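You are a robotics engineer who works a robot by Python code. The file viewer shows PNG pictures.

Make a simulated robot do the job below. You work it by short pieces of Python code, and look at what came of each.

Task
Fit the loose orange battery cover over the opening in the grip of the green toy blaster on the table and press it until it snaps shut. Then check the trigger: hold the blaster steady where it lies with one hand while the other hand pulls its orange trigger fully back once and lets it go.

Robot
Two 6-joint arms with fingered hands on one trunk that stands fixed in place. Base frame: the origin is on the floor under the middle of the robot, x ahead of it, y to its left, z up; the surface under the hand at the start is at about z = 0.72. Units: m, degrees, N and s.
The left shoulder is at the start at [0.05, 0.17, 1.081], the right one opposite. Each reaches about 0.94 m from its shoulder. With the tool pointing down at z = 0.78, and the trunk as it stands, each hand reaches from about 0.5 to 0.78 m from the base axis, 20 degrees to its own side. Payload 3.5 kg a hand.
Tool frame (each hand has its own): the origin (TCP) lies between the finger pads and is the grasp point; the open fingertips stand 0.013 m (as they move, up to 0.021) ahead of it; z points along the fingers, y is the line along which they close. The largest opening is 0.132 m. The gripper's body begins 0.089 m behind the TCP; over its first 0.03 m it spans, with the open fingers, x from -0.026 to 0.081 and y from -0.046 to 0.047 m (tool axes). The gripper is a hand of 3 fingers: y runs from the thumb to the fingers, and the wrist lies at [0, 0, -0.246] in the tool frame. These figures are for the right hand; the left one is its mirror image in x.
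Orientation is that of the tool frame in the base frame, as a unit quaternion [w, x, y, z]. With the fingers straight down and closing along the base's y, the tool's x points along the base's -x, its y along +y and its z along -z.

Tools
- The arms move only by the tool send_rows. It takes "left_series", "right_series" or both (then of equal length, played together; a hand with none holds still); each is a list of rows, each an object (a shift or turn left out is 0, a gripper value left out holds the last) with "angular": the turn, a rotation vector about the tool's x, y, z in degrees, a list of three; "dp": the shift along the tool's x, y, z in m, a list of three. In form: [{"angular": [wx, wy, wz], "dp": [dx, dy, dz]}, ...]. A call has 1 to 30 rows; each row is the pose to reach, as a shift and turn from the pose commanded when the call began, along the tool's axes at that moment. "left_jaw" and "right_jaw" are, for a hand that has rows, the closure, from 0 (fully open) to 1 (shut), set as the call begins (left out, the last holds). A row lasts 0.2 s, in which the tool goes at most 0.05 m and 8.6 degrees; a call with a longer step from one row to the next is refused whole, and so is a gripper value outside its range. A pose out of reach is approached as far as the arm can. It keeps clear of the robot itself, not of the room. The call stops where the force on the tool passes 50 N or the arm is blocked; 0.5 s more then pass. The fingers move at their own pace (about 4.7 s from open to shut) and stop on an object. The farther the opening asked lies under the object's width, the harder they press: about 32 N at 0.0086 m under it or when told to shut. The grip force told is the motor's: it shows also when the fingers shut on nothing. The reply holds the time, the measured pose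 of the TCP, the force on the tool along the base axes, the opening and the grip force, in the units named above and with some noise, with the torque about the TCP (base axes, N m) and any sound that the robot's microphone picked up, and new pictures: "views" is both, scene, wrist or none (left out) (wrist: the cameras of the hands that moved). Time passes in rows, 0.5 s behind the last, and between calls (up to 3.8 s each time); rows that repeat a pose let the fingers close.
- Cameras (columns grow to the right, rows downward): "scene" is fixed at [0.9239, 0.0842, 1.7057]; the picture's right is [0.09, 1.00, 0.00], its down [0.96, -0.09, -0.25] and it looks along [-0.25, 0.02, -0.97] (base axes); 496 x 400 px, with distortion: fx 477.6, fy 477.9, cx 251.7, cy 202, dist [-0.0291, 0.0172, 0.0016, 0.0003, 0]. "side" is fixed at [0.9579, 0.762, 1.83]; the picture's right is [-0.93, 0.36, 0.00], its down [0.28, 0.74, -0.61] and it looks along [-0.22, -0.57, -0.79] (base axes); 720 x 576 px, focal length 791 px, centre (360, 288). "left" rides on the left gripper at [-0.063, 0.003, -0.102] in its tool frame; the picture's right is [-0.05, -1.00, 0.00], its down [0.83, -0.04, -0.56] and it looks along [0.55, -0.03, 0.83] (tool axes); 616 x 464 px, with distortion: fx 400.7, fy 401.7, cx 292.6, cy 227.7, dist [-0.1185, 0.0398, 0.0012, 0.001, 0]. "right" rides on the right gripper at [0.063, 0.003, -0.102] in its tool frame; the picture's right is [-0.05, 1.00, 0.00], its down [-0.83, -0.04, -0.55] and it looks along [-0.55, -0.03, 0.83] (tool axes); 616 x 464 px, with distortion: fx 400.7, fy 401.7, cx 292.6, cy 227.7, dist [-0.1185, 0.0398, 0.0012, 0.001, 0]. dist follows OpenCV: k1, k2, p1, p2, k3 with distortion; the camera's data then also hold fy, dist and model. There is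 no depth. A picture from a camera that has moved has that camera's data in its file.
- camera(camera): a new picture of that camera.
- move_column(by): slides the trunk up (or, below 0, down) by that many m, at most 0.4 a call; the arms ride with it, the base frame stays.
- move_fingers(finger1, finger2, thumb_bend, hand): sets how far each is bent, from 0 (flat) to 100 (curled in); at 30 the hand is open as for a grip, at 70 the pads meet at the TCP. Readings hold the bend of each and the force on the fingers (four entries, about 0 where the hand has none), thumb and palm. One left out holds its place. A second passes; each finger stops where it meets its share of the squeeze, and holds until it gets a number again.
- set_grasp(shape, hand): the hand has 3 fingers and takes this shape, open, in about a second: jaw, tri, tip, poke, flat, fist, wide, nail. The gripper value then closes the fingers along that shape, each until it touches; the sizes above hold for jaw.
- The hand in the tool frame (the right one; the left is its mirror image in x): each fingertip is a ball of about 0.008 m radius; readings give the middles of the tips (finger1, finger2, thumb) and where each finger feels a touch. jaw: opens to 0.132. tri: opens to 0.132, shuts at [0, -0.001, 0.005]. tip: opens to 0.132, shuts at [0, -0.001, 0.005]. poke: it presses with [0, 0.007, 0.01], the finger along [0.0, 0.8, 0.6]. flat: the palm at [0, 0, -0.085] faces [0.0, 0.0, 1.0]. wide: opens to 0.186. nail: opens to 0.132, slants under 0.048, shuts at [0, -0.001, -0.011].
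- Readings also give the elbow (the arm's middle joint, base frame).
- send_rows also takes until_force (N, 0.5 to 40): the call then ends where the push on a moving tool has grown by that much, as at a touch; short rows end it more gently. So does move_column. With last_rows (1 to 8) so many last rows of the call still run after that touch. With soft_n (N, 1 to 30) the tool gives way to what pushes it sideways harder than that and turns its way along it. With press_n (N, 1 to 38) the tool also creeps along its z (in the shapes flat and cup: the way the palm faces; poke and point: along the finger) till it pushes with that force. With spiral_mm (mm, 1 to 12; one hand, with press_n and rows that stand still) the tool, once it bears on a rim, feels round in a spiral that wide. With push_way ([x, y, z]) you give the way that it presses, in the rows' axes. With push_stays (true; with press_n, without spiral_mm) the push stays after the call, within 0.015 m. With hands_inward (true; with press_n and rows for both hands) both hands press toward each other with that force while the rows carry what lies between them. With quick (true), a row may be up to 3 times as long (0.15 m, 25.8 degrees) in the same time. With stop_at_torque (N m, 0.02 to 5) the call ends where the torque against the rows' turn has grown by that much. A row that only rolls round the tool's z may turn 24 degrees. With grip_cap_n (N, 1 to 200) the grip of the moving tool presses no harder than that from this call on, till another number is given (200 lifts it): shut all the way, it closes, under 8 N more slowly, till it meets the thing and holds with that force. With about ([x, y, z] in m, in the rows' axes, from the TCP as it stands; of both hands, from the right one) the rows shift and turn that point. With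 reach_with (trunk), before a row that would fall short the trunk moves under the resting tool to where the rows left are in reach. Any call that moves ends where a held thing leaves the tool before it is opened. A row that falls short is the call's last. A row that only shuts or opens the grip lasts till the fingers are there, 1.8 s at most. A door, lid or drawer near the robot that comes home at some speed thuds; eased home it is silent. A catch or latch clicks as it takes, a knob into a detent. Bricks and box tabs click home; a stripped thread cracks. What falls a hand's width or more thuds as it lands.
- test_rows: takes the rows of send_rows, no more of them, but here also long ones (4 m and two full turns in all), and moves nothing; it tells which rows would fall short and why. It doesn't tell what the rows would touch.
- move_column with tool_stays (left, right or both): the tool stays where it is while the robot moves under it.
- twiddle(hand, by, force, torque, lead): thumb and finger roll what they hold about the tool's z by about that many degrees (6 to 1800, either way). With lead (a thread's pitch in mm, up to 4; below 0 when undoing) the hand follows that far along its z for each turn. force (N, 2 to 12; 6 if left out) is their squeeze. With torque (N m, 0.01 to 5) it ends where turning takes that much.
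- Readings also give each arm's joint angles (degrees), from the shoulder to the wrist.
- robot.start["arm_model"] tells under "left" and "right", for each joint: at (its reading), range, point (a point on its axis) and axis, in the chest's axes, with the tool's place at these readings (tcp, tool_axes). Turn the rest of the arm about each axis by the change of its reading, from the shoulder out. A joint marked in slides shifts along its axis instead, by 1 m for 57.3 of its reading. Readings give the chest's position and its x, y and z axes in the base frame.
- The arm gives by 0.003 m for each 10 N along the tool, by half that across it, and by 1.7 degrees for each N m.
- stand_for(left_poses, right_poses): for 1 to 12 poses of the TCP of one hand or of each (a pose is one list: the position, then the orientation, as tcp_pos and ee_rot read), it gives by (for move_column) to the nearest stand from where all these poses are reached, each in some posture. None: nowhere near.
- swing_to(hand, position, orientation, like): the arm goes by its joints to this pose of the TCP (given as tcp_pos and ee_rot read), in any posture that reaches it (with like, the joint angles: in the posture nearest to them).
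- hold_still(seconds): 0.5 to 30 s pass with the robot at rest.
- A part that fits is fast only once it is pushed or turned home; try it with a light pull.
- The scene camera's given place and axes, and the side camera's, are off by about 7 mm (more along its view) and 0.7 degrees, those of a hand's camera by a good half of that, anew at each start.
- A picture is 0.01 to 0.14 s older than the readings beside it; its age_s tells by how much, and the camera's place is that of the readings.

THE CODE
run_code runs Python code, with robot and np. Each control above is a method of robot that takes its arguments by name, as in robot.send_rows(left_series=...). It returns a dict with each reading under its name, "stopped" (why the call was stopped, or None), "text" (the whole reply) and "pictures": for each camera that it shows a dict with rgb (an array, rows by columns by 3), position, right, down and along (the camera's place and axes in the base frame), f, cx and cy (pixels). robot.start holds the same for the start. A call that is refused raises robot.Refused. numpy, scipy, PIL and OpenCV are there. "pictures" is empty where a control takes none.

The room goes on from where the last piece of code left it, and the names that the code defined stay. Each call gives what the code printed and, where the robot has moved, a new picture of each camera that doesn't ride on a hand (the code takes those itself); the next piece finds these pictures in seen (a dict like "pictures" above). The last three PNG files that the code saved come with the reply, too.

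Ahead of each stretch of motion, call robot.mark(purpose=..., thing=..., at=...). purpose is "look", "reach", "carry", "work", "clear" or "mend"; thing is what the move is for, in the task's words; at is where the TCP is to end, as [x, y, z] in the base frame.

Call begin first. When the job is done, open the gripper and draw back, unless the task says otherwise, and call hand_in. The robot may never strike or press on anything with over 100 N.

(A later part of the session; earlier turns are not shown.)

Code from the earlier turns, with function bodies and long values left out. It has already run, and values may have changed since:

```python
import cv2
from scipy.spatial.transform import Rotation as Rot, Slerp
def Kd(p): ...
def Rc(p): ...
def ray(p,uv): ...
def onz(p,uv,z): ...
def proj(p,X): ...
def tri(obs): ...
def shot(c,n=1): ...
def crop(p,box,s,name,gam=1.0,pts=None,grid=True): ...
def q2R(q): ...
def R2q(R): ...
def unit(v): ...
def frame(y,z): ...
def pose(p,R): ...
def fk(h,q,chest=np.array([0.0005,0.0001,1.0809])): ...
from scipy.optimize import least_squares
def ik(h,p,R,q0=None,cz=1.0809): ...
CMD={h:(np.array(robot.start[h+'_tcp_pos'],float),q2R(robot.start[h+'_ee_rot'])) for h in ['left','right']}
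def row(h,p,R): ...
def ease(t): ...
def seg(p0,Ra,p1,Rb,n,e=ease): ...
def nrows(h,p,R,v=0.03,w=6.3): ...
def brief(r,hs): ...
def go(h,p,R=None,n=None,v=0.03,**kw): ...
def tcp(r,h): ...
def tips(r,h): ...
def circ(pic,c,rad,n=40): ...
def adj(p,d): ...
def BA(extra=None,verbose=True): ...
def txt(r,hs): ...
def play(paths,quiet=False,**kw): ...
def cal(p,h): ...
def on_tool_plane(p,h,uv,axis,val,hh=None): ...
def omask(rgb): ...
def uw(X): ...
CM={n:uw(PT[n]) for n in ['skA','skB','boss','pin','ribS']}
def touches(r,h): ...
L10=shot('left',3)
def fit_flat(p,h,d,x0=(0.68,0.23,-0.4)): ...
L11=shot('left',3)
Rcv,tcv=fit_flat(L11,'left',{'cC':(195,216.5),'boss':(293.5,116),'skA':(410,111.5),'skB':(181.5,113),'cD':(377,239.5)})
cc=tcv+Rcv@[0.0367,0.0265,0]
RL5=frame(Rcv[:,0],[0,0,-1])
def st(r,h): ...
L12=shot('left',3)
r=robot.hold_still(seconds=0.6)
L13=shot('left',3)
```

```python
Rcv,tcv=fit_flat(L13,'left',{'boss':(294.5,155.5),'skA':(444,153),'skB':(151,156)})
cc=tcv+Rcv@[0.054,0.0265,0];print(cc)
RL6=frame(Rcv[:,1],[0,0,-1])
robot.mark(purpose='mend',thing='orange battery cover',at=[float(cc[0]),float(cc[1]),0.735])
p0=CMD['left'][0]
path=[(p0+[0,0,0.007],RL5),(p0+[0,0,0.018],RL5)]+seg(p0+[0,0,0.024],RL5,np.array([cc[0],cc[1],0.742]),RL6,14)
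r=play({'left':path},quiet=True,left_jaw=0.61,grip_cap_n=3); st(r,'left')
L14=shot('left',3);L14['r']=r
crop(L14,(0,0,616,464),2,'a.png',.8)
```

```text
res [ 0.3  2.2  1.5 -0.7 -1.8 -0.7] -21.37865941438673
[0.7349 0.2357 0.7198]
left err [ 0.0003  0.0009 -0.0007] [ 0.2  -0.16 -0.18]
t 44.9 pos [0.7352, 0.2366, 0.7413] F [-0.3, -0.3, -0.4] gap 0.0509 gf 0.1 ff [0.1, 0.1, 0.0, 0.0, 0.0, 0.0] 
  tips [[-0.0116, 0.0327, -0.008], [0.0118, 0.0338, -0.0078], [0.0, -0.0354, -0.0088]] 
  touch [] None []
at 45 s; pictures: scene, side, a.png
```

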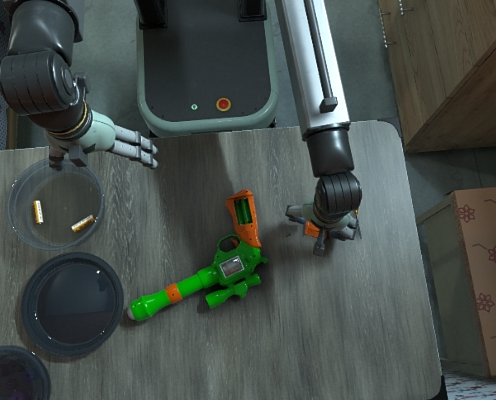

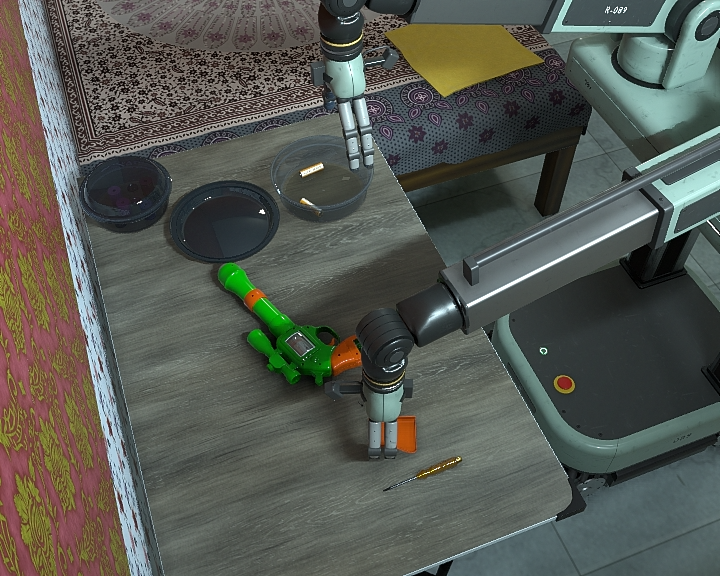

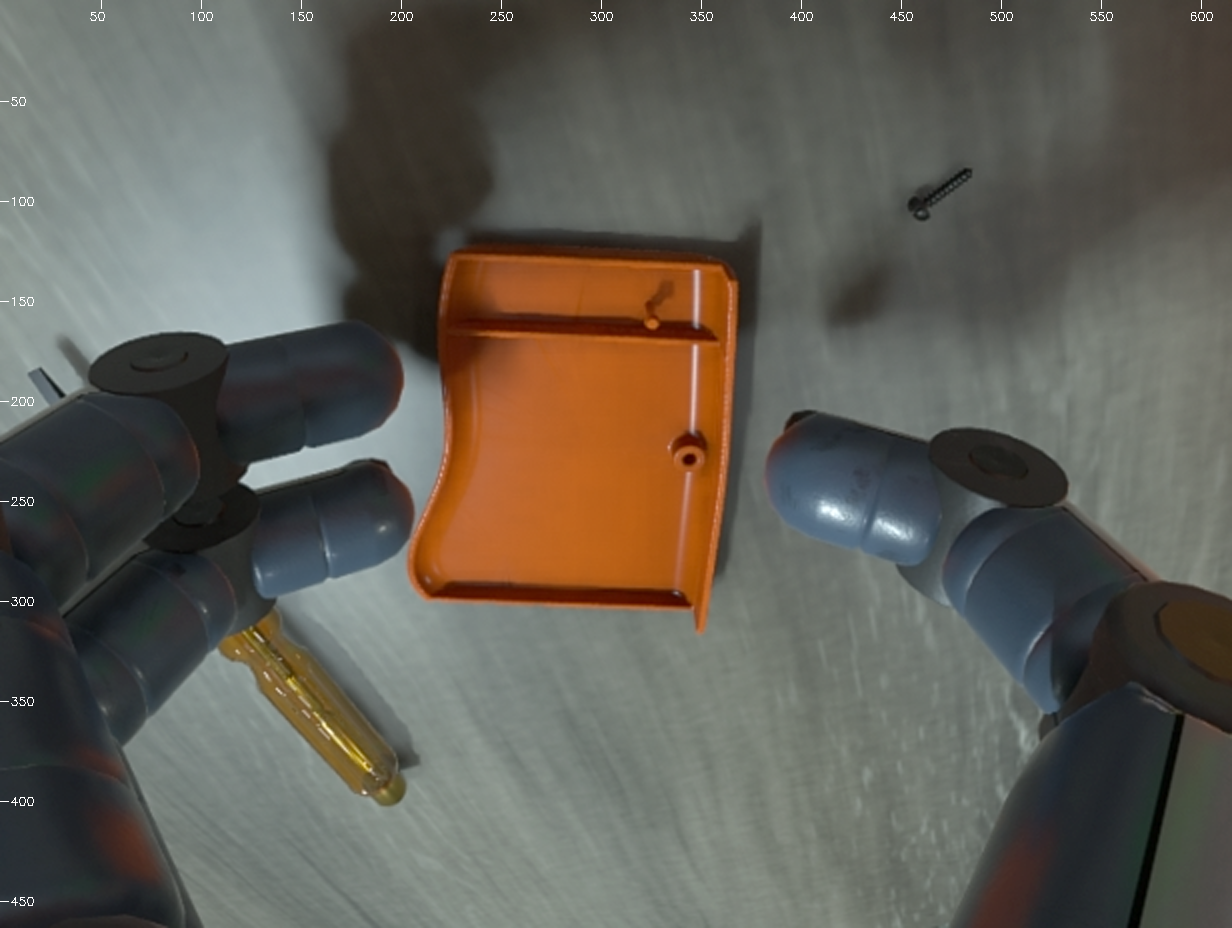

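```python
Rcv,tcv=fit_flat(L14,'left',{'boss':(344.3,228.8),'skA':(351,316),'pin':(325.3,161),'cC':(224,126.5),'cD':(212,300.5)})
cc=tcv+Rcv@[0.0545,0.0264,0];print(cc)
print((tips(r,'left')-tcv)@Rcv)
CMD['left']=(tcp(r,'left')[0]*.5+CMD['left'][0]*.5,RL6)
RL6=frame(Rcv[:,1],[0,0,-1])
robot.mark(purpose='reach',thing='orange battery cover',at=[float(cc[0]),float(cc[1]),0.72])
cc=cc+Rcv[:,1]*0.0005
r=go('left',[cc[0],cc[1],0.718],RL6,n=8,until_force=2.5,quiet=True); st(r,'left')
print((tips(r,'left')-tcv)@Rcv)
L15=shot('left',3);L15['r']=r
crop(L15,(60,100,560,400),2,'a.png',.7)
```

```text
res [-0.8  1.1 -0.1  0.6  0.1 -0.2 -0.4 -0.9  1.3 -0.3] -21.057832208337203
[0.736  0.2354 0.7198]
[[ 0.0652  0.0598  0.0297]
 [ 0.0418  0.0611  0.0294]
 [ 0.053  -0.0082  0.0301]]
left err [-0.0016  0.0001  0.0031] [ 0.09 -0.13 -0.15]
t 46.7 pos [0.7345, 0.236, 0.7211] F [-0.3, 0.6, 2.0] gap 0.0509 gf 0.0 ff [1.0, 0.7, 0.1, 0.1, 0.0, 0.0] 
  tips [[-0.0116, 0.0327, -0.008], [0.0118, 0.0338, -0.0078], [0.0, -0.0354, -0.0088]] 
  touch [[-0.0112, 0.0296, -0.0002], [0.0121, 0.0303, 0.0], None] None []
[[ 0.0646  0.0591  0.0094]
 [ 0.0412  0.0602  0.0092]
 [ 0.0528 -0.009   0.01  ]]
at 47 s; pictures: scene, side, a.png
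```

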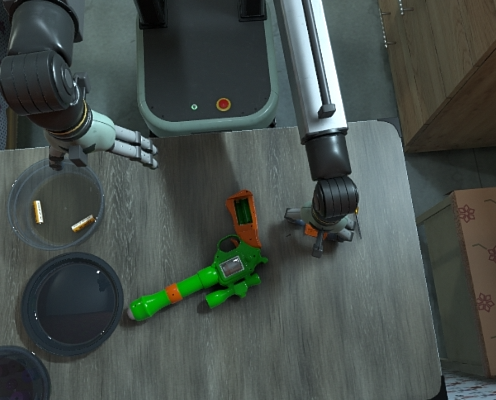

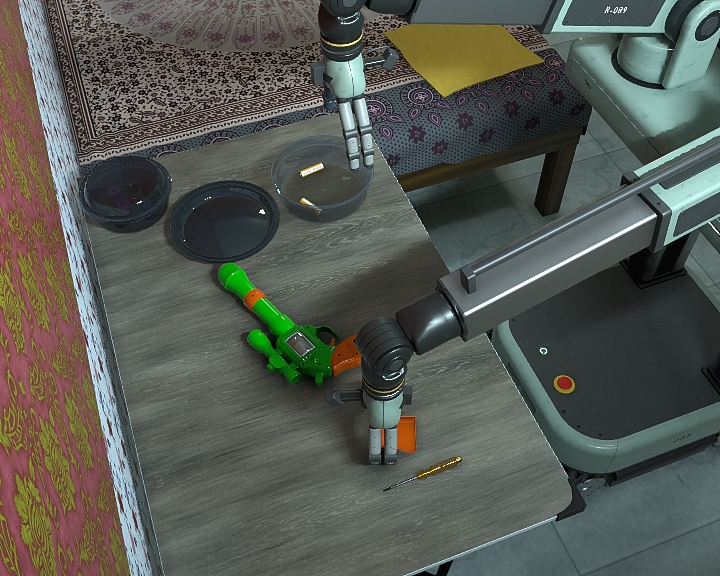

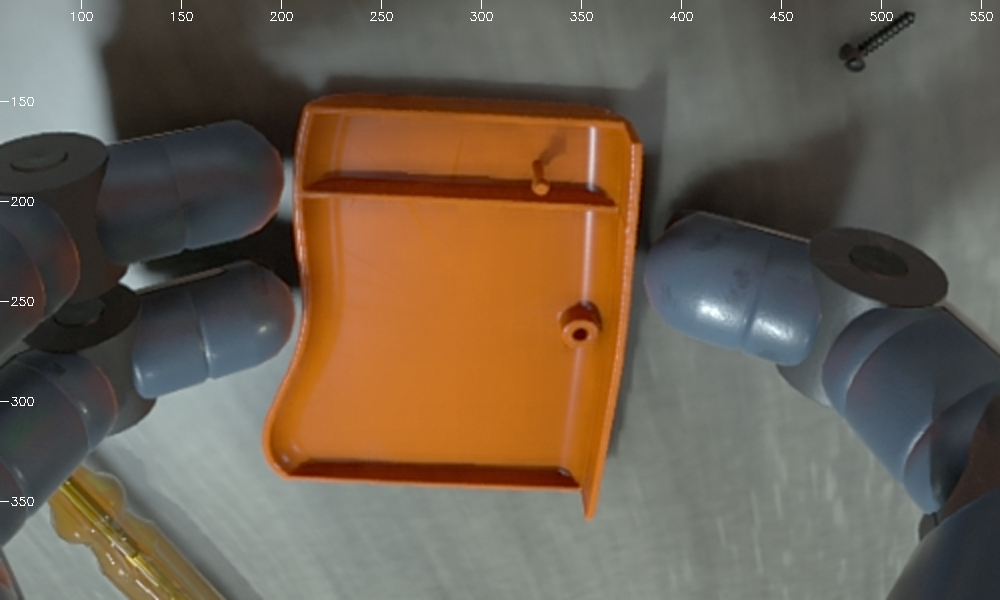

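```python
p0=CMD['left'][0]
r=play({'left':[(p0+[0,0,-d],RL6) for d in [0.0012,0.0025,0.003,0.003]]},quiet=True,left_jaw=0.64,grip_cap_n=3); st(r,'left')
print((tips(r,'left')-tcv)@Rcv)
L16=shot('left',3);L16['r']=r
crop(L16,(60,100,560,400),2,'a.png',.7)
```

```text
left err [-0.0007  0.0008  0.0029] [ 0.41 -0.31 -0.03]
t 48.0 pos [0.7354, 0.2367, 0.7179] F [-0.1, -0.4, -0.2] gap 0.0497 gf 3.1 ff [0.4, 0.5, 0.0, 0.1, 0.2, 0.0] 
  tips [[-0.0123, 0.032, -0.0086], [0.0125, 0.0316, -0.0091], [0.0001, -0.0317, -0.0118]] 
  touch [None, [0.0127, 0.0271, -0.0034], None] stopped in row 3 (left hand): the held thing left the tool; the commanded pose is now the measured one []
[[ 0.0658  0.0593  0.007 ]
 [ 0.041   0.0589  0.0074]
 [ 0.0534 -0.0044  0.0096]]
at 48 s; pictures: scene, side, a.png
```

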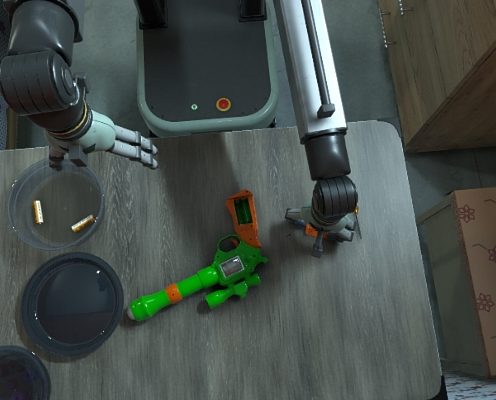

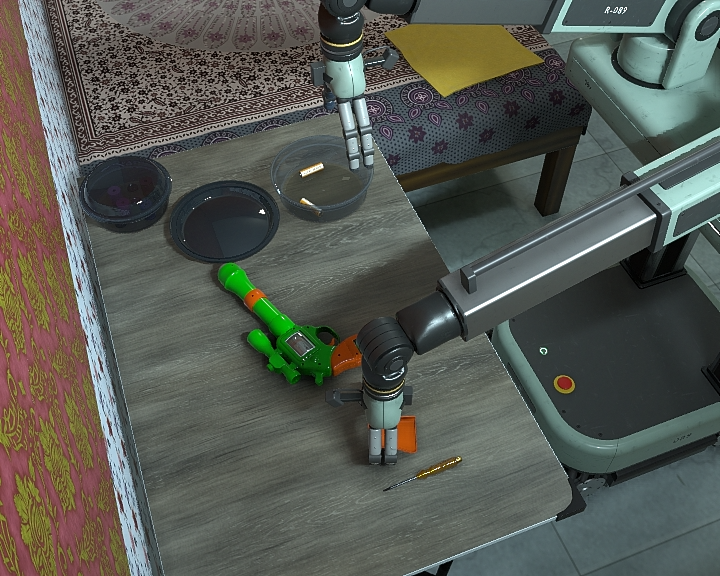

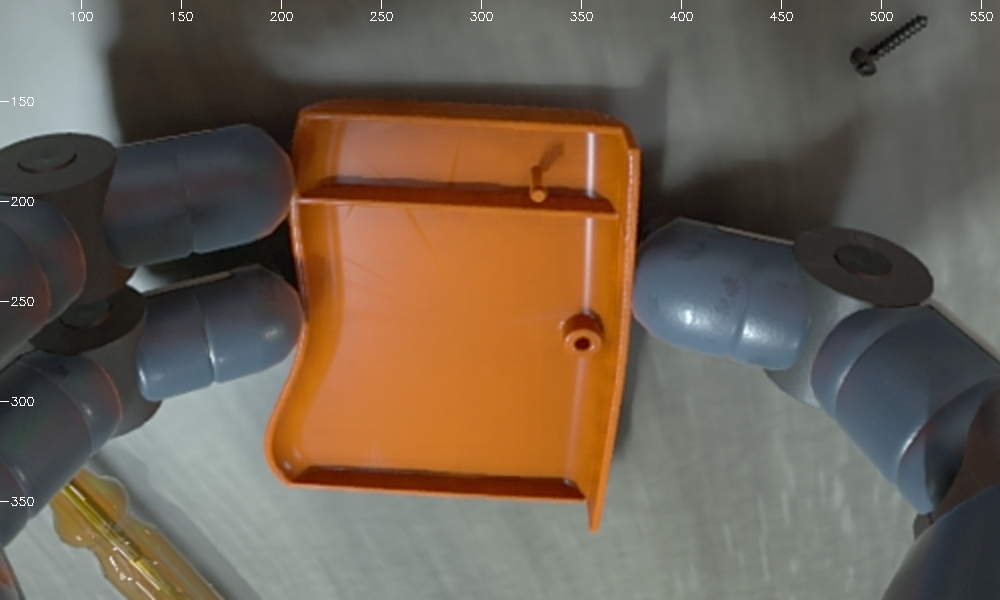

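```python
r=play({'left':[CMD['left']]*5},quiet=True,left_jaw=0.667,grip_cap_n=5,press_n=3); st(r,'left')
print((tips(r,'left')-tcv)@Rcv)
L17=shot('left',3);L17['r']=r
crop(L17,(60,100,560,400),2,'a.png',.7)
```

```text
left err [ 0.0003  0.0001 -0.0004] [0. 0. 0.]
t 50.1 pos [0.7357, 0.2368, 0.7175] F [0.07, 0.22, 2.33] gap 0.0428 gf 0.8 ff [1.4, 2.2, 0.0, 0.0, 3.0, 0.1] 
  tips [[-0.0122, 0.0298, -0.0115], [0.0119, 0.0295, -0.0112], [0.0004, -0.0305, -0.0122]] 
  touch [[-0.0102, 0.024, -0.0076], [0.0119, 0.0257, -0.0062], [0.0009, -0.0247, -0.0098]] None []
[[ 0.0659  0.0573  0.0095]
 [ 0.0418  0.057   0.0091]
 [ 0.0533 -0.003   0.0096]]
at 50 s; pictures: scene, side, a.png
```

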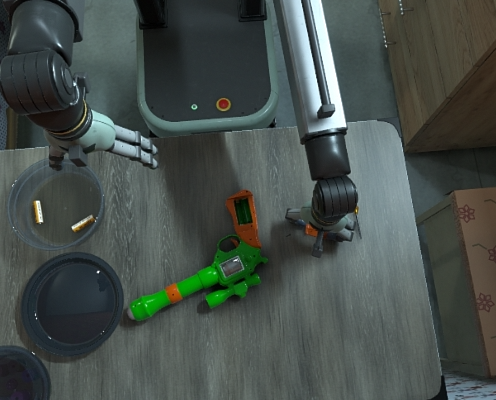

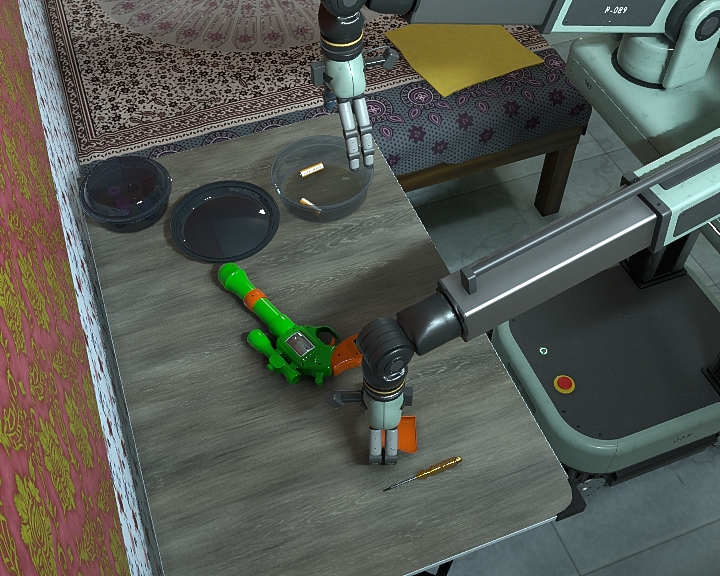

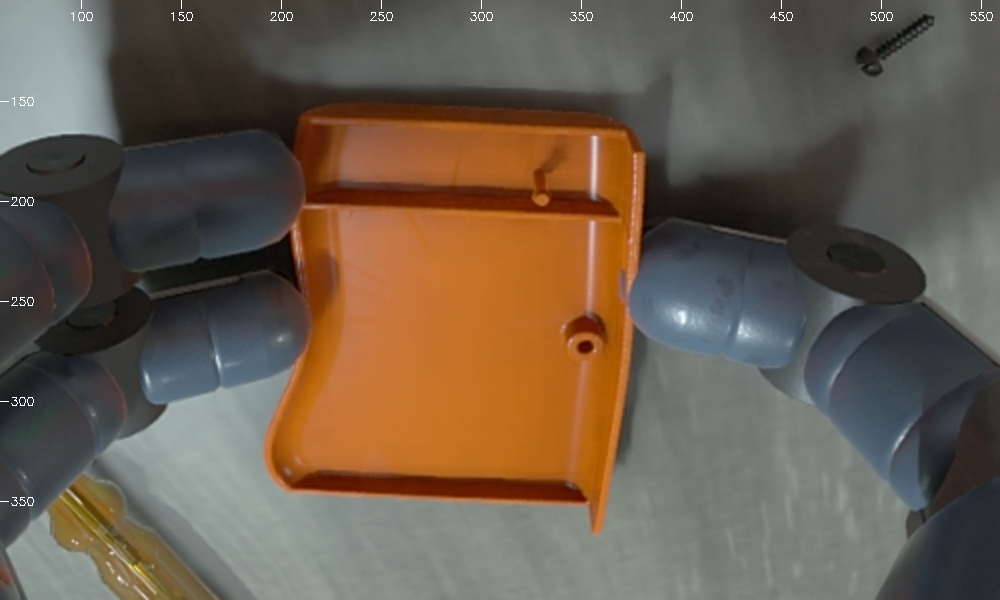

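```python
robot.mark(purpose='carry',thing='orange battery cover',at=[0.66,0.17,0.83])
p0=CMD['left'][0]
r=play({'left':[(p0+[0,0,d],CMD['left'][1]) for d in [0.003,0.008,0.012]]},quiet=True); st(r,'left')
L18=shot('left',3);L18['r']=r
crop(L18,(60,100,560,400),2,'a.png',.7)
```

```text
left err [-0.001  -0.0001 -0.0013] [0. 0. 0.]
t 51.1 pos [0.7347, 0.2367, 0.7282] F [1.6, 0.4, 0.5] gap 0.042 gf 0.7 ff [0.8, 0.0, 0.0, 0.1, 0.6, 0.0] 
  tips [[-0.0122, 0.0298, -0.0115], [0.012, 0.0294, -0.0102], [-0.0001, -0.0295, -0.0118]] 
  touch [[-0.0079, 0.0243, -0.0034], None, [0.0009, -0.0224, -0.011]] None []
at 51 s; pictures: scene, side, a.png
```

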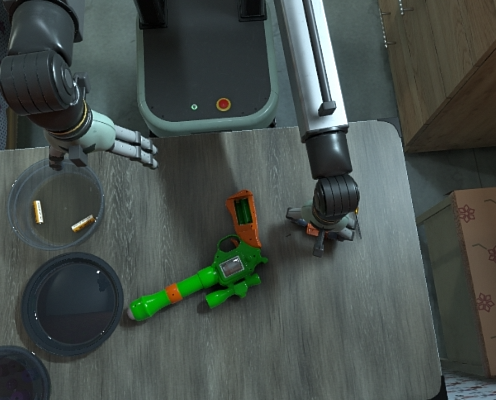

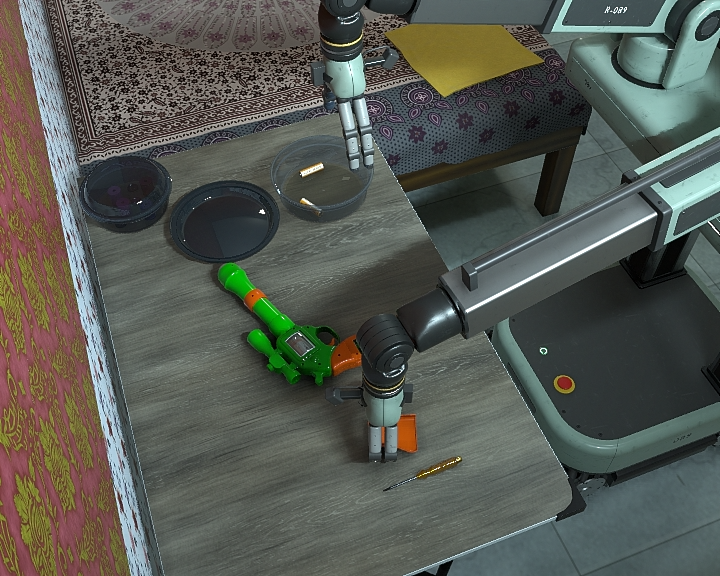

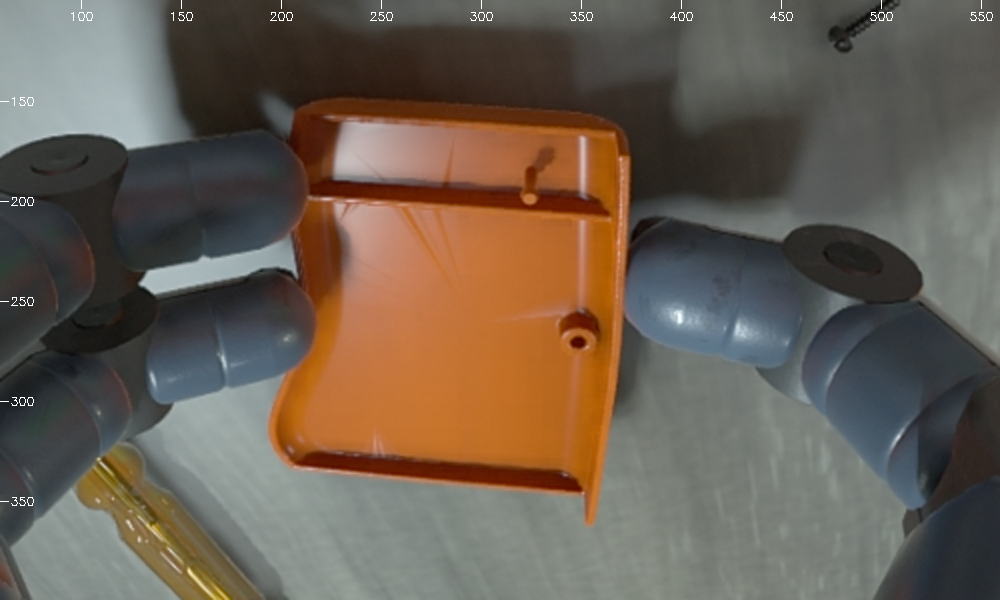

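```python
def fit6(p,h,d,R0_,t0,model=None,quiet=False):
    model=model or CM
    A=cal(p,h); M=np.array([model[k] for k in d]); uv=np.array(list(d.values()))
    def T(x): return Rot.from_rotvec(x[3:]).as_matrix()@R0_,t0+x[:3]
    def f(x):
        R,t=T(x); return (proj(A,M@R.T+t)-uv).ravel()
    s=least_squares(f,np.zeros(6),x_scale=[.001]*3+[.01]*3)
    if not quiet: print('res',s.fun.round(1))
    return T(s.x)
r=robot.hold_still(seconds=1.5); st(r,'left')
L19=shot('left',3);L19['r']=r
def track(a,b,pts,w=21):
    g1=cv2.cvtColor(a['rgb'],cv2.COLOR_RGB2GRAY);g2=cv2.cvtColor(b['rgb'],cv2.COLOR_RGB2GRAY)
    p0=np.array(pts,np.float32).reshape(-1,1,2)
    return (cv2.calcOpticalFlowPyrLK(g1,g2,p0,None,winSize=(w,w),maxLevel=2)[0]-p0).reshape(-1,2)
print(track(L18,L19,[(348,270),(324,198),(203,332),(355,358),(370,170),(210,157),(480,120)]))
crop(L17,(170,135,420,375),4,'a.png',.7)
crop(L19,(170,135,420,375),4,'b.png',.7)
```

```text
t 52.6 pos [0.7348, 0.2367, 0.7282] F [0.07, -0.05, 0.0] gap 0.042 gf 0.8 ff [0.8, 0.0, 0.0, 0.0, 0.5, 0.0] 
  tips [[-0.0122, 0.0298, -0.0115], [0.012, 0.0294, -0.0102], [-0.0001, -0.0295, -0.0118]] 
  touch [[-0.0073, 0.025, -0.0036], None, [0.0013, -0.0222, -0.0108]] None []
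[[ 0.0289 -0.0202]
 [ 0.0132 -0.0145]
 [ 0.1012  0.0067]
 [ 0.0072 -0.1363]
 [ 0.0331 -0.0379]
 [-0.1031  0.1833]
 [ 0.2665  0.4043]]
at 53 s; pictures: scene, side, a.png, b.png
```

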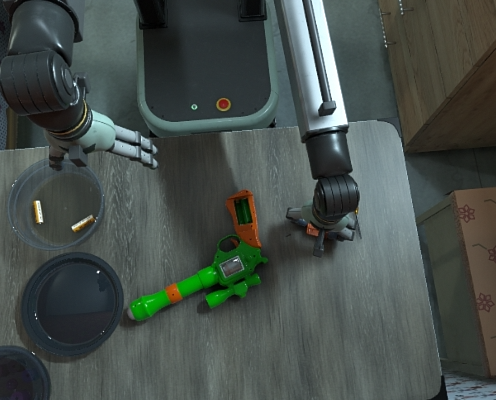

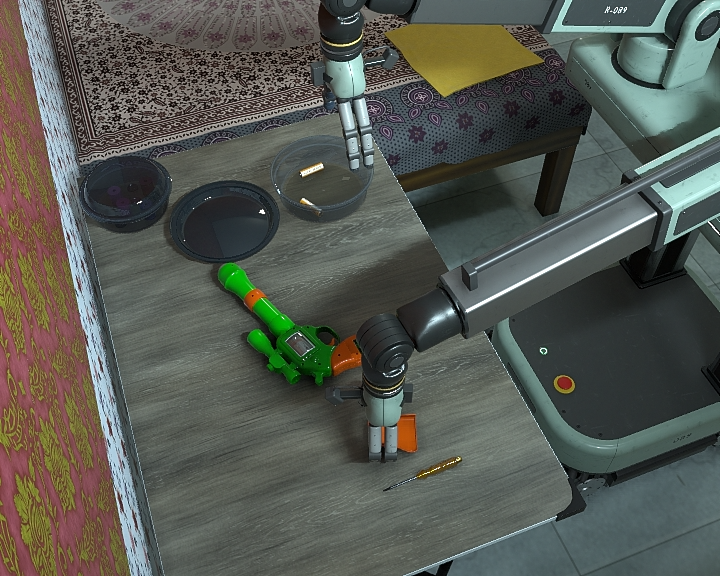

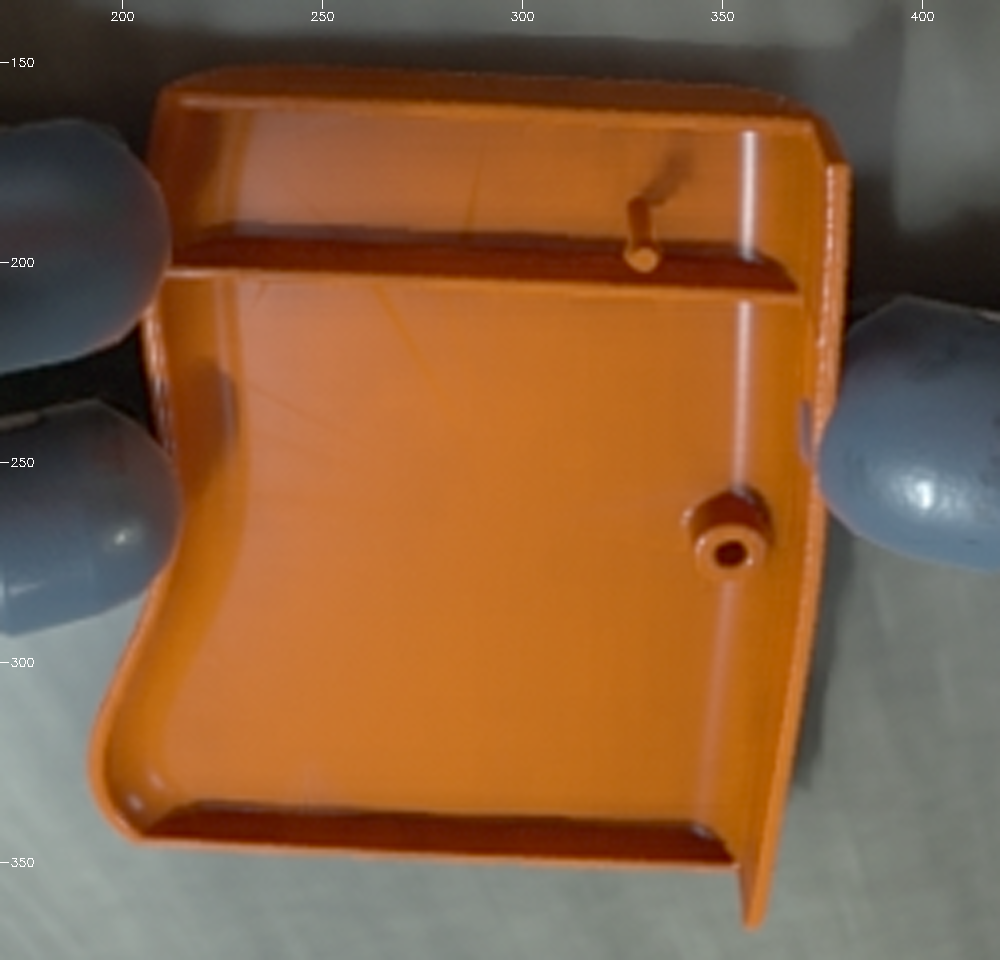

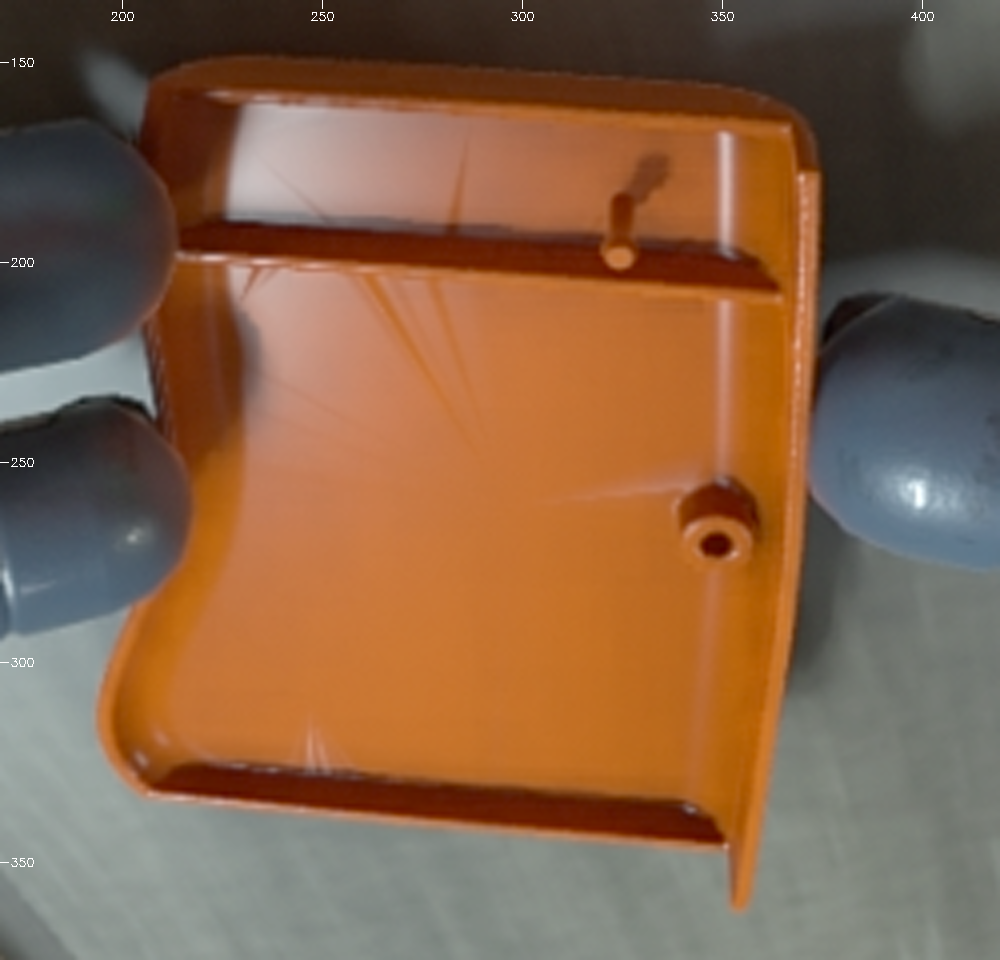

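```python
d17={'boss':(352,272.8),'pin':(329.8,199),'skA':(359.5,366.5),'skB':(382,175.8),'cD':(202.5,344.3),'cC':(209.5,158),'ribS':(369.3,208.8)}
d19={'boss':(348.4,270.3),'pin':(324.2,198.3),'skA':(356.3,362),'skB':(374,177.8),'cD':(205.5,333.3),'cC':(207,155.5),'ribS':(364.5,208.8)}
def tr(a,b,d): 
    o=track(a,b,list(d.values()),15); return {k:np.array(v)+o[i] for i,(k,v) in enumerate(d.items())}
for nm,p,d in [('15',L15,tr(L17,L15,d17)),('16',L16,tr(L17,L16,d17)),('17',L17,d17),('19',L19,d19)]:
    R_,t_=fit6(p,'left',d,Rcv,tcv,quiet=nm!='17')
    print(nm,'rot',np.degrees(Rot.from_matrix(Rcv.T@R_).as_rotvec()).round(1),'z of corners',[(round((t_+R_@np.array([u,w,0]))[2],4)) for u,w in [(0,4),(0,52),(73,9),(73,44)]])
    print(((tips(p['r'],'left')-t_)@R_*1000).round(1).tolist(),[None if t is None else ((t-t_)@R_*1000).round(1).tolist() for t in touches(p['r'],'left')])
```

```text
15 rot [ 0.8 -2.1  0.3] z of corners [np.float64(0.773), np.float64(1.4275), np.float64(3.557), np.float64(4.0342)]
[[63.4, 59.4, 7.6], [40.0, 60.7, 8.2], [51.3, -8.6, 9.6]] [[62.6, 56.1, -0.1], [39.4, 57.1, 0.5], None]
16 rot [-0.4 -1.   0.9] z of corners [np.float64(0.6903), np.float64(0.3444), np.float64(1.8724), np.float64(1.6202)]
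[[64.6, 58.0, 7.0], [39.8, 58.0, 7.9], [51.2, -5.5, 9.4]] [None, [39.4, 53.6, 2.1], None]
res [-0.6  0.3  1.2 -0.6 -0.8 -0.6 -1.9  1.2  0.8  1.1 -0.5 -0.9  2.  -0.4]
17 rot [ 0.1 -0.5  0.7] z of corners [np.float64(0.726), np.float64(0.8117), np.float64(1.3322), np.float64(1.3947)]
[[66.9, 56.6, 9.8], [42.8, 56.6, 9.6], [53.5, -3.5, 10.2]] [[64.8, 50.9, 5.8], [42.7, 52.8, 4.6], [53.1, 2.3, 7.8]]
19 rot [-4.  -2.5  1.3] z of corners [np.float64(0.4452), np.float64(-2.9315), np.float64(3.1943), np.float64(0.7321)]
[[66.0, 55.3, 14.6], [41.7, 55.6, 14.3], [52.4, -3.5, 10.8]] [[60.6, 51.3, 6.5], None, [51.1, 3.9, 10.4]]
at 53 s; pictures: none, as the robot has not moved
```

```python
robot.mark(purpose='mend',thing='orange battery cover',at=[0.7355,0.2365,0.715])
a=np.radians(1.0); wv=Rcv[:,1]
RL7=frame(wv*np.cos(a)-np.array([0,0,1])*np.sin(a),np.array([0,0,-1])*np.cos(a)-wv*np.sin(a))
p0=CMD['left'][0]
r=play({'left':seg(*CMD['left'],np.array([0.7357,0.2366,0.7205]),RL7,3)},quiet=True); st(r,'left')
r=play({'left':seg(*CMD['left'],np.array([0.7357,0.2366,0.7155]),RL7,4)+[(np.array([0.7357,0.2366,0.7155]),RL7)]},quiet=True,left_jaw=0.643); st(r,'left')
L20=shot('left',3);L20['r']=r
def inhand(p,ref,dref):
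    d=tr(ref,p,dref); R_,t_=fit6(p,'left',d,Rcv,tcv)
    print('rot',np.degrees(Rot.from_matrix(Rcv.T@R_).as_rotvec()).round(1))
    print(((tips(p['r'],'left')-t_)@R_*1000).round(1).tolist(),[None if t is None else ((t-t_)@R_*1000).round(1).tolist() for t in touches(p['r'],'left')])
    return d,R_,t_
inhand(L20,L17,d17)
crop(L20,(60,100,560,400),2,'a.png',.7)
```

```text
left err [-0.0015 -0.0002  0.0003] [ 0.29 -0.71 -0.03]
t 53.5 pos [0.7342, 0.2364, 0.7208] F [1.5, 0.8, 3.2] gap 0.0425 gf 0.8 ff [0.4, 3.4, 0.0, 0.0, 0.6, 0.1] 
  tips [[-0.0119, 0.0283, -0.011], [0.0121, 0.0301, -0.0114], [-0.0001, -0.0295, -0.0118]] 
  touch [[-0.0085, 0.0248, -0.0042], [0.0125, 0.0257, -0.004], [0.0013, -0.0221, -0.0113]] None []
left err [-0.0024  0.0005  0.0027] [ 0.29 -0.71 -0.03]
t 54.3 pos [0.7333, 0.2371, 0.7182] F [-0.2, -0.1, -0.2] gap 0.0483 gf 0.0 ff [0.0, 0.3, 0.1, 0.0, 0.0, 0.0] 
  tips [[-0.0122, 0.031, -0.0107], [0.0122, 0.031, -0.0112], [0.0, -0.0317, -0.0119]] 
  touch [] None []
res [-0.7  0.3  1.  -0.4 -0.8 -0.6 -1.6  1.2  0.9  1.  -0.5 -0.9  1.8 -0.5]
rot [ 0.9 -1.2  0.9]
[[64.9, 58.7, 8.2], [40.6, 59.1, 9.0], [51.8, -3.8, 11.0]] []
at 54 s; pictures: scene, side, a.png
```

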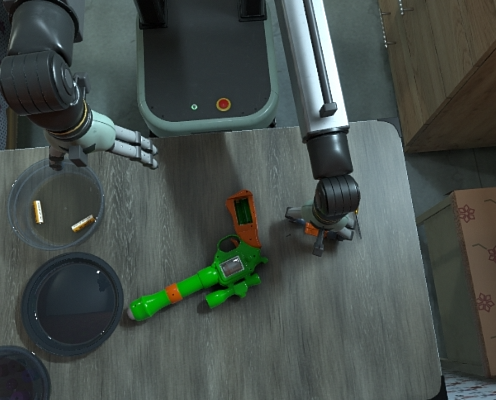

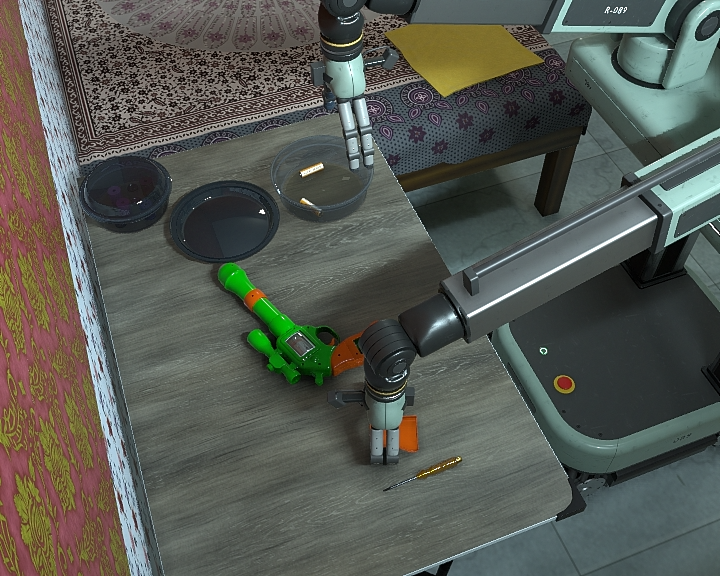

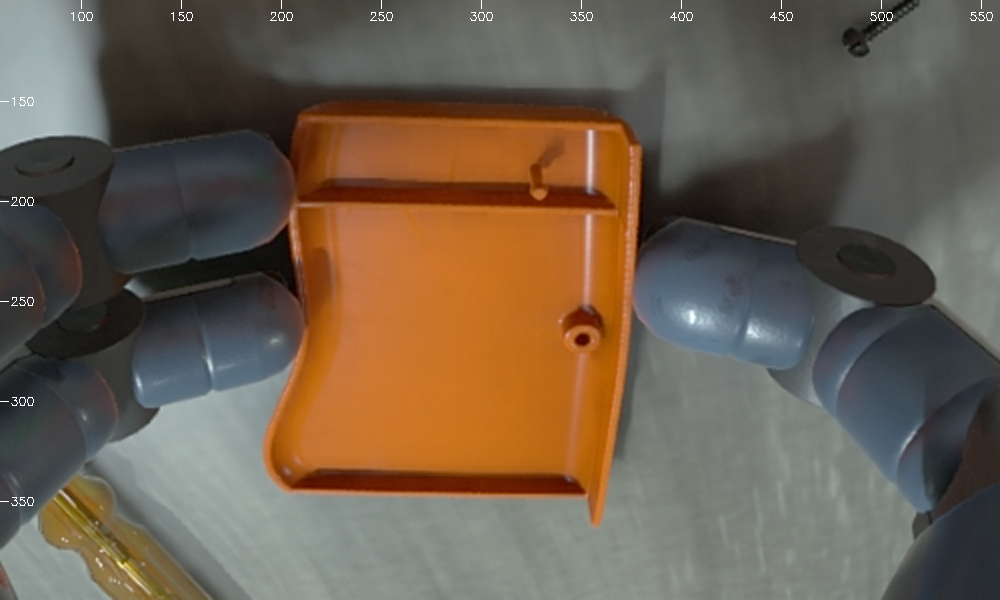

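```python
CMD['left']=tcp(r,'left')
p0=CMD['left'][0]+[0.001,-0.0004,-0.002]
r=play({'left':[(p0,RL7)]*5},quiet=True,press_n=5); st(r,'left')
L21=shot('left',3);L21['r']=r
inhand(L21,L17,d17)
crop(L21,(60,100,560,400),2,'a.png',.7)
```

```text
left err [-0.003  -0.0004  0.0012] [-0.08 -0.17 -0.14]
t 55.0 pos [0.7313, 0.2363, 0.7174] F [0.3, -0.1, 3.1] gap 0.0487 gf 0.1 ff [1.3, 1.5, 0.0, 0.0, 0.2, 0.0] 
  tips [[-0.0117, 0.0323, -0.0115], [0.0118, 0.0318, -0.0111], [0.0, -0.0317, -0.0119]] 
  touch [[-0.0103, 0.0265, -0.0038], [0.0114, 0.0272, -0.0043], None] None []
res [-0.7 -0.1  0.7  0.2 -0.3 -0.7 -1.6  1.6  0.6  1.2 -0.3 -1.4  1.7 -0.8]
rot [ 1.6 -2.1  1.4]
[[64.1, 58.3, 5.6], [40.6, 58.4, 6.0], [50.7, -5.3, 9.3]] [[62.3, 52.2, -1.7], [40.6, 53.5, -0.5], None]
at 55 s; pictures: scene, side, a.png
```

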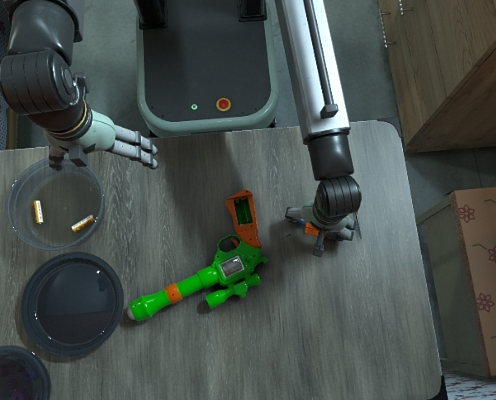

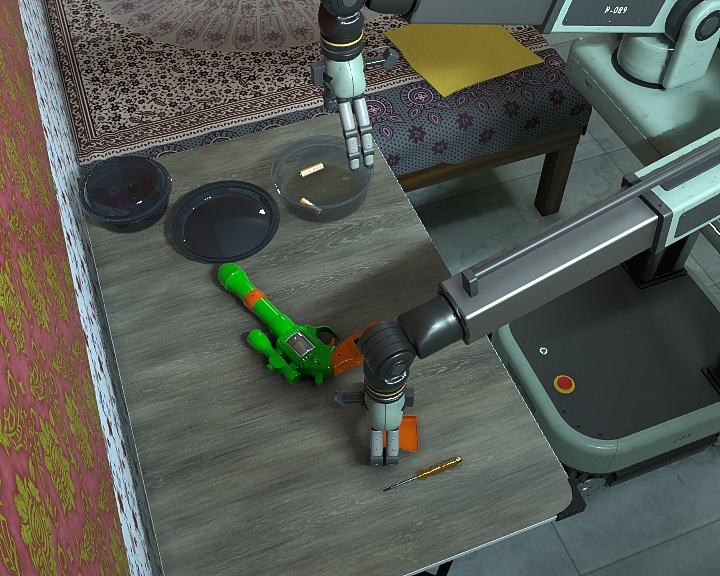

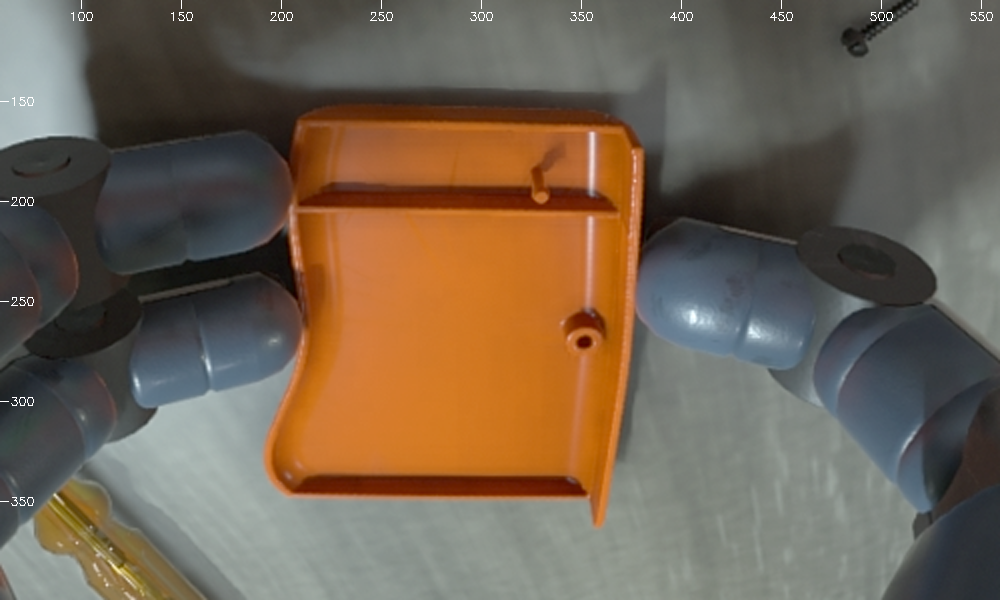

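```python
r=play({'left':[CMD['left']]*4},quiet=True,left_jaw=0.667,grip_cap_n=5,press_n=4); st(r,'left')
L22=shot('left',3);L22['r']=r
inhand(L22,L17,d17)
crop(L22,(60,100,560,400),2,'a.png',.7)
robot.mark(purpose='carry',thing='orange battery cover',at=[0.66,0.17,0.83])
p0=CMD['left'][0]
r=play({'left':[(p0+[0,0,d],CMD['left'][1]) for d in [0.003,0.008,0.013]]},quiet=True); st(r,'left')
L23=shot('left',3);L23['r']=r
inhand(L23,L17,d17)
crop(L23,(60,100,560,400),2,'b.png',.7)
```

```text
left err [ 0.001  -0.0008  0.0002] [ 0.09 -0.13  0.11]
t 56.5 pos [0.7323, 0.2355, 0.7176] F [0.45, 0.26, 3.96] gap 0.0435 gf 0.7 ff [2.5, 2.6, 0.1, 0.0, 2.0, 0.1] 
  tips [[-0.0123, 0.0299, -0.0113], [0.0123, 0.0302, -0.0111], [0.0, -0.0317, -0.0119]] 
  touch [[-0.0099, 0.0244, -0.0055], [0.0117, 0.0249, -0.0054], [0.0011, -0.0237, -0.0124]] None []
res [-0.5  0.9  1.1 -0.4 -0.8 -1.  -1.5  1.3  1.   1.2 -0.5 -1.3  1.3 -0.5]
rot [ 0.2 -0.6  0.7]
[[65.9, 56.4, 8.4], [41.3, 57.1, 8.3], [52.8, -5.0, 10.2]] [[63.3, 50.9, 2.8], [41.7, 51.6, 2.8], [51.8, 3.1, 10.6]]
left err [-0.0003 -0.0002 -0.0018] [-0.11  0.02 -0.  ]
t 57.5 pos [0.732, 0.2353, 0.7288] F [0.1, -0.5, 0.3] gap 0.0429 gf 0.6 ff [0.4, 0.0, 0.0, 0.0, 0.4, 0.1] 
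  tips [[-0.0115, 0.0292, -0.011], [0.0115, 0.0286, -0.0112], [-0.0003, -0.0309, -0.012]] 
  touch [[-0.0078, 0.0254, -0.0039], None, [0.0008, -0.0229, -0.0117]] None []
res [ -3.8  -4.7  24.1  -5.3  -8.2   3.7   2.1   6.7   9.9  -1.6 -20.6  -4.6
  -4.2   6.7]
rot [ 30.7  43.3 -27.7]
[[31.0, 84.8, 15.2], [16.5, 70.9, 3.9], [35.3, 33.0, 47.3]] [[34.7, 77.7, 11.4], None, [33.2, 38.3, 41.6]]
at 58 s; pictures: scene, side, a.png, b.png
```

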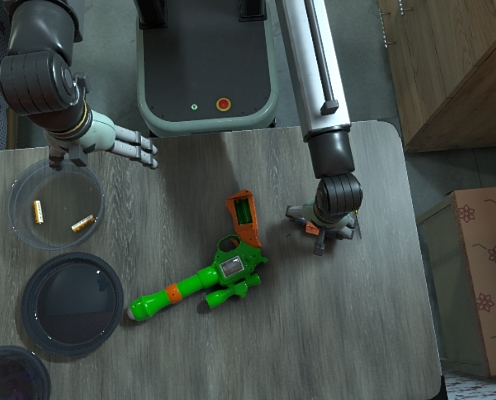

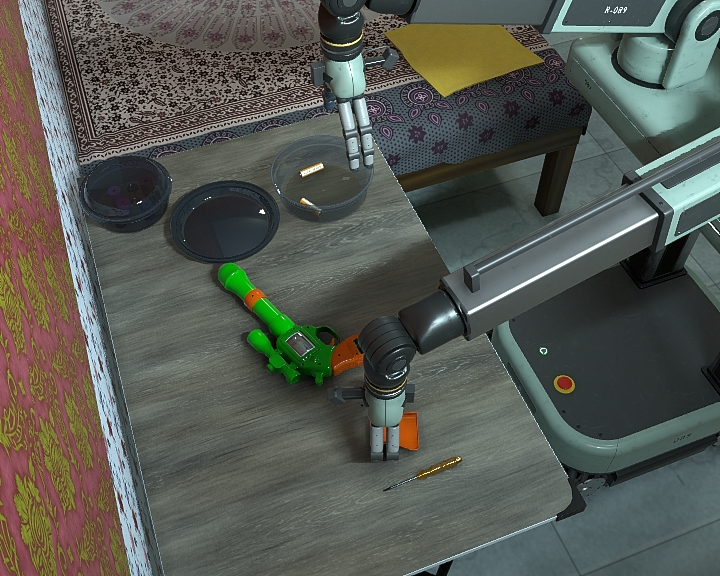

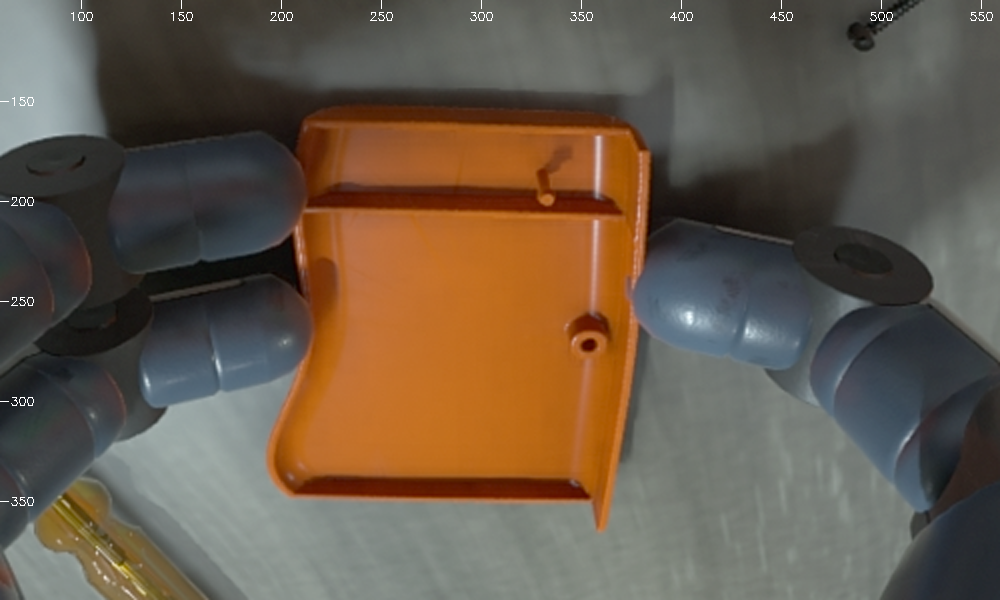

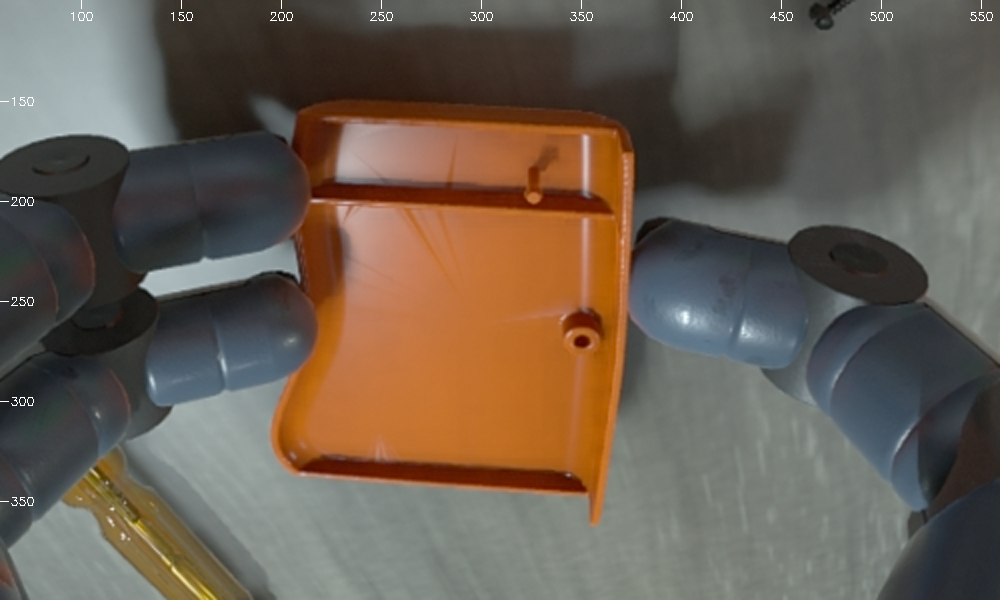

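```python
robot.mark(purpose='mend',thing='orange battery cover',at=[0.7325,0.2355,0.716])
a=np.radians(-0.4)
RL8=frame(wv*np.cos(a)-np.array([0,0,1])*np.sin(a),np.array([0,0,-1])*np.cos(a)-wv*np.sin(a))
CMD['left']=tcp(r,'left')
pg=np.array([0.733,0.2352,0.7205])
r=play({'left':seg(*CMD['left'],pg,RL8,3)},quiet=True); st(r,'left')
r=play({'left':[(pg-[0,0,.002],RL8)]+[(pg-[0,0,.004],RL8)]*5},quiet=True,left_jaw=0.643,press_n=5); st(r,'left')
L24=shot('left',3);L24['r']=r
crop(L24,(60,100,560,400),2,'a.png',.7)
```

```text
left err [-0.0004  0.0007 -0.0005] [-0.11  0.33 -0.03]
t 58.5 pos [0.7326, 0.2359, 0.72] F [0.2, -1.0, 1.3] gap 0.0428 gf 1.0 ff [0.4, 0.4, 0.0, 0.1, 0.6, 0.0] 
  tips [[-0.0115, 0.0292, -0.011], [0.0115, 0.0286, -0.0112], [-0.0003, -0.0309, -0.012]] 
  touch [[-0.0098, 0.0256, -0.0042], [0.0112, 0.0249, -0.0049], [0.0007, -0.0224, -0.0112]] None []
left err [0.0004 0.0002 0.0008] [-0.11  0.33 -0.03]
t 60.2 pos [0.7334, 0.2354, 0.7173] F [0.56, 0.26, 1.55] gap 0.0482 gf 0.0 ff [0.0, 0.1, 0.0, 0.0, 1.7, 0.1] 
  tips [[-0.0118, 0.0308, -0.0114], [0.0125, 0.0312, -0.0112], [0.0002, -0.0338, -0.011]] 
  touch [None, None, [-0.002, -0.0307, -0.0031]] None []
at 60 s; pictures: scene, side, a.png
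```

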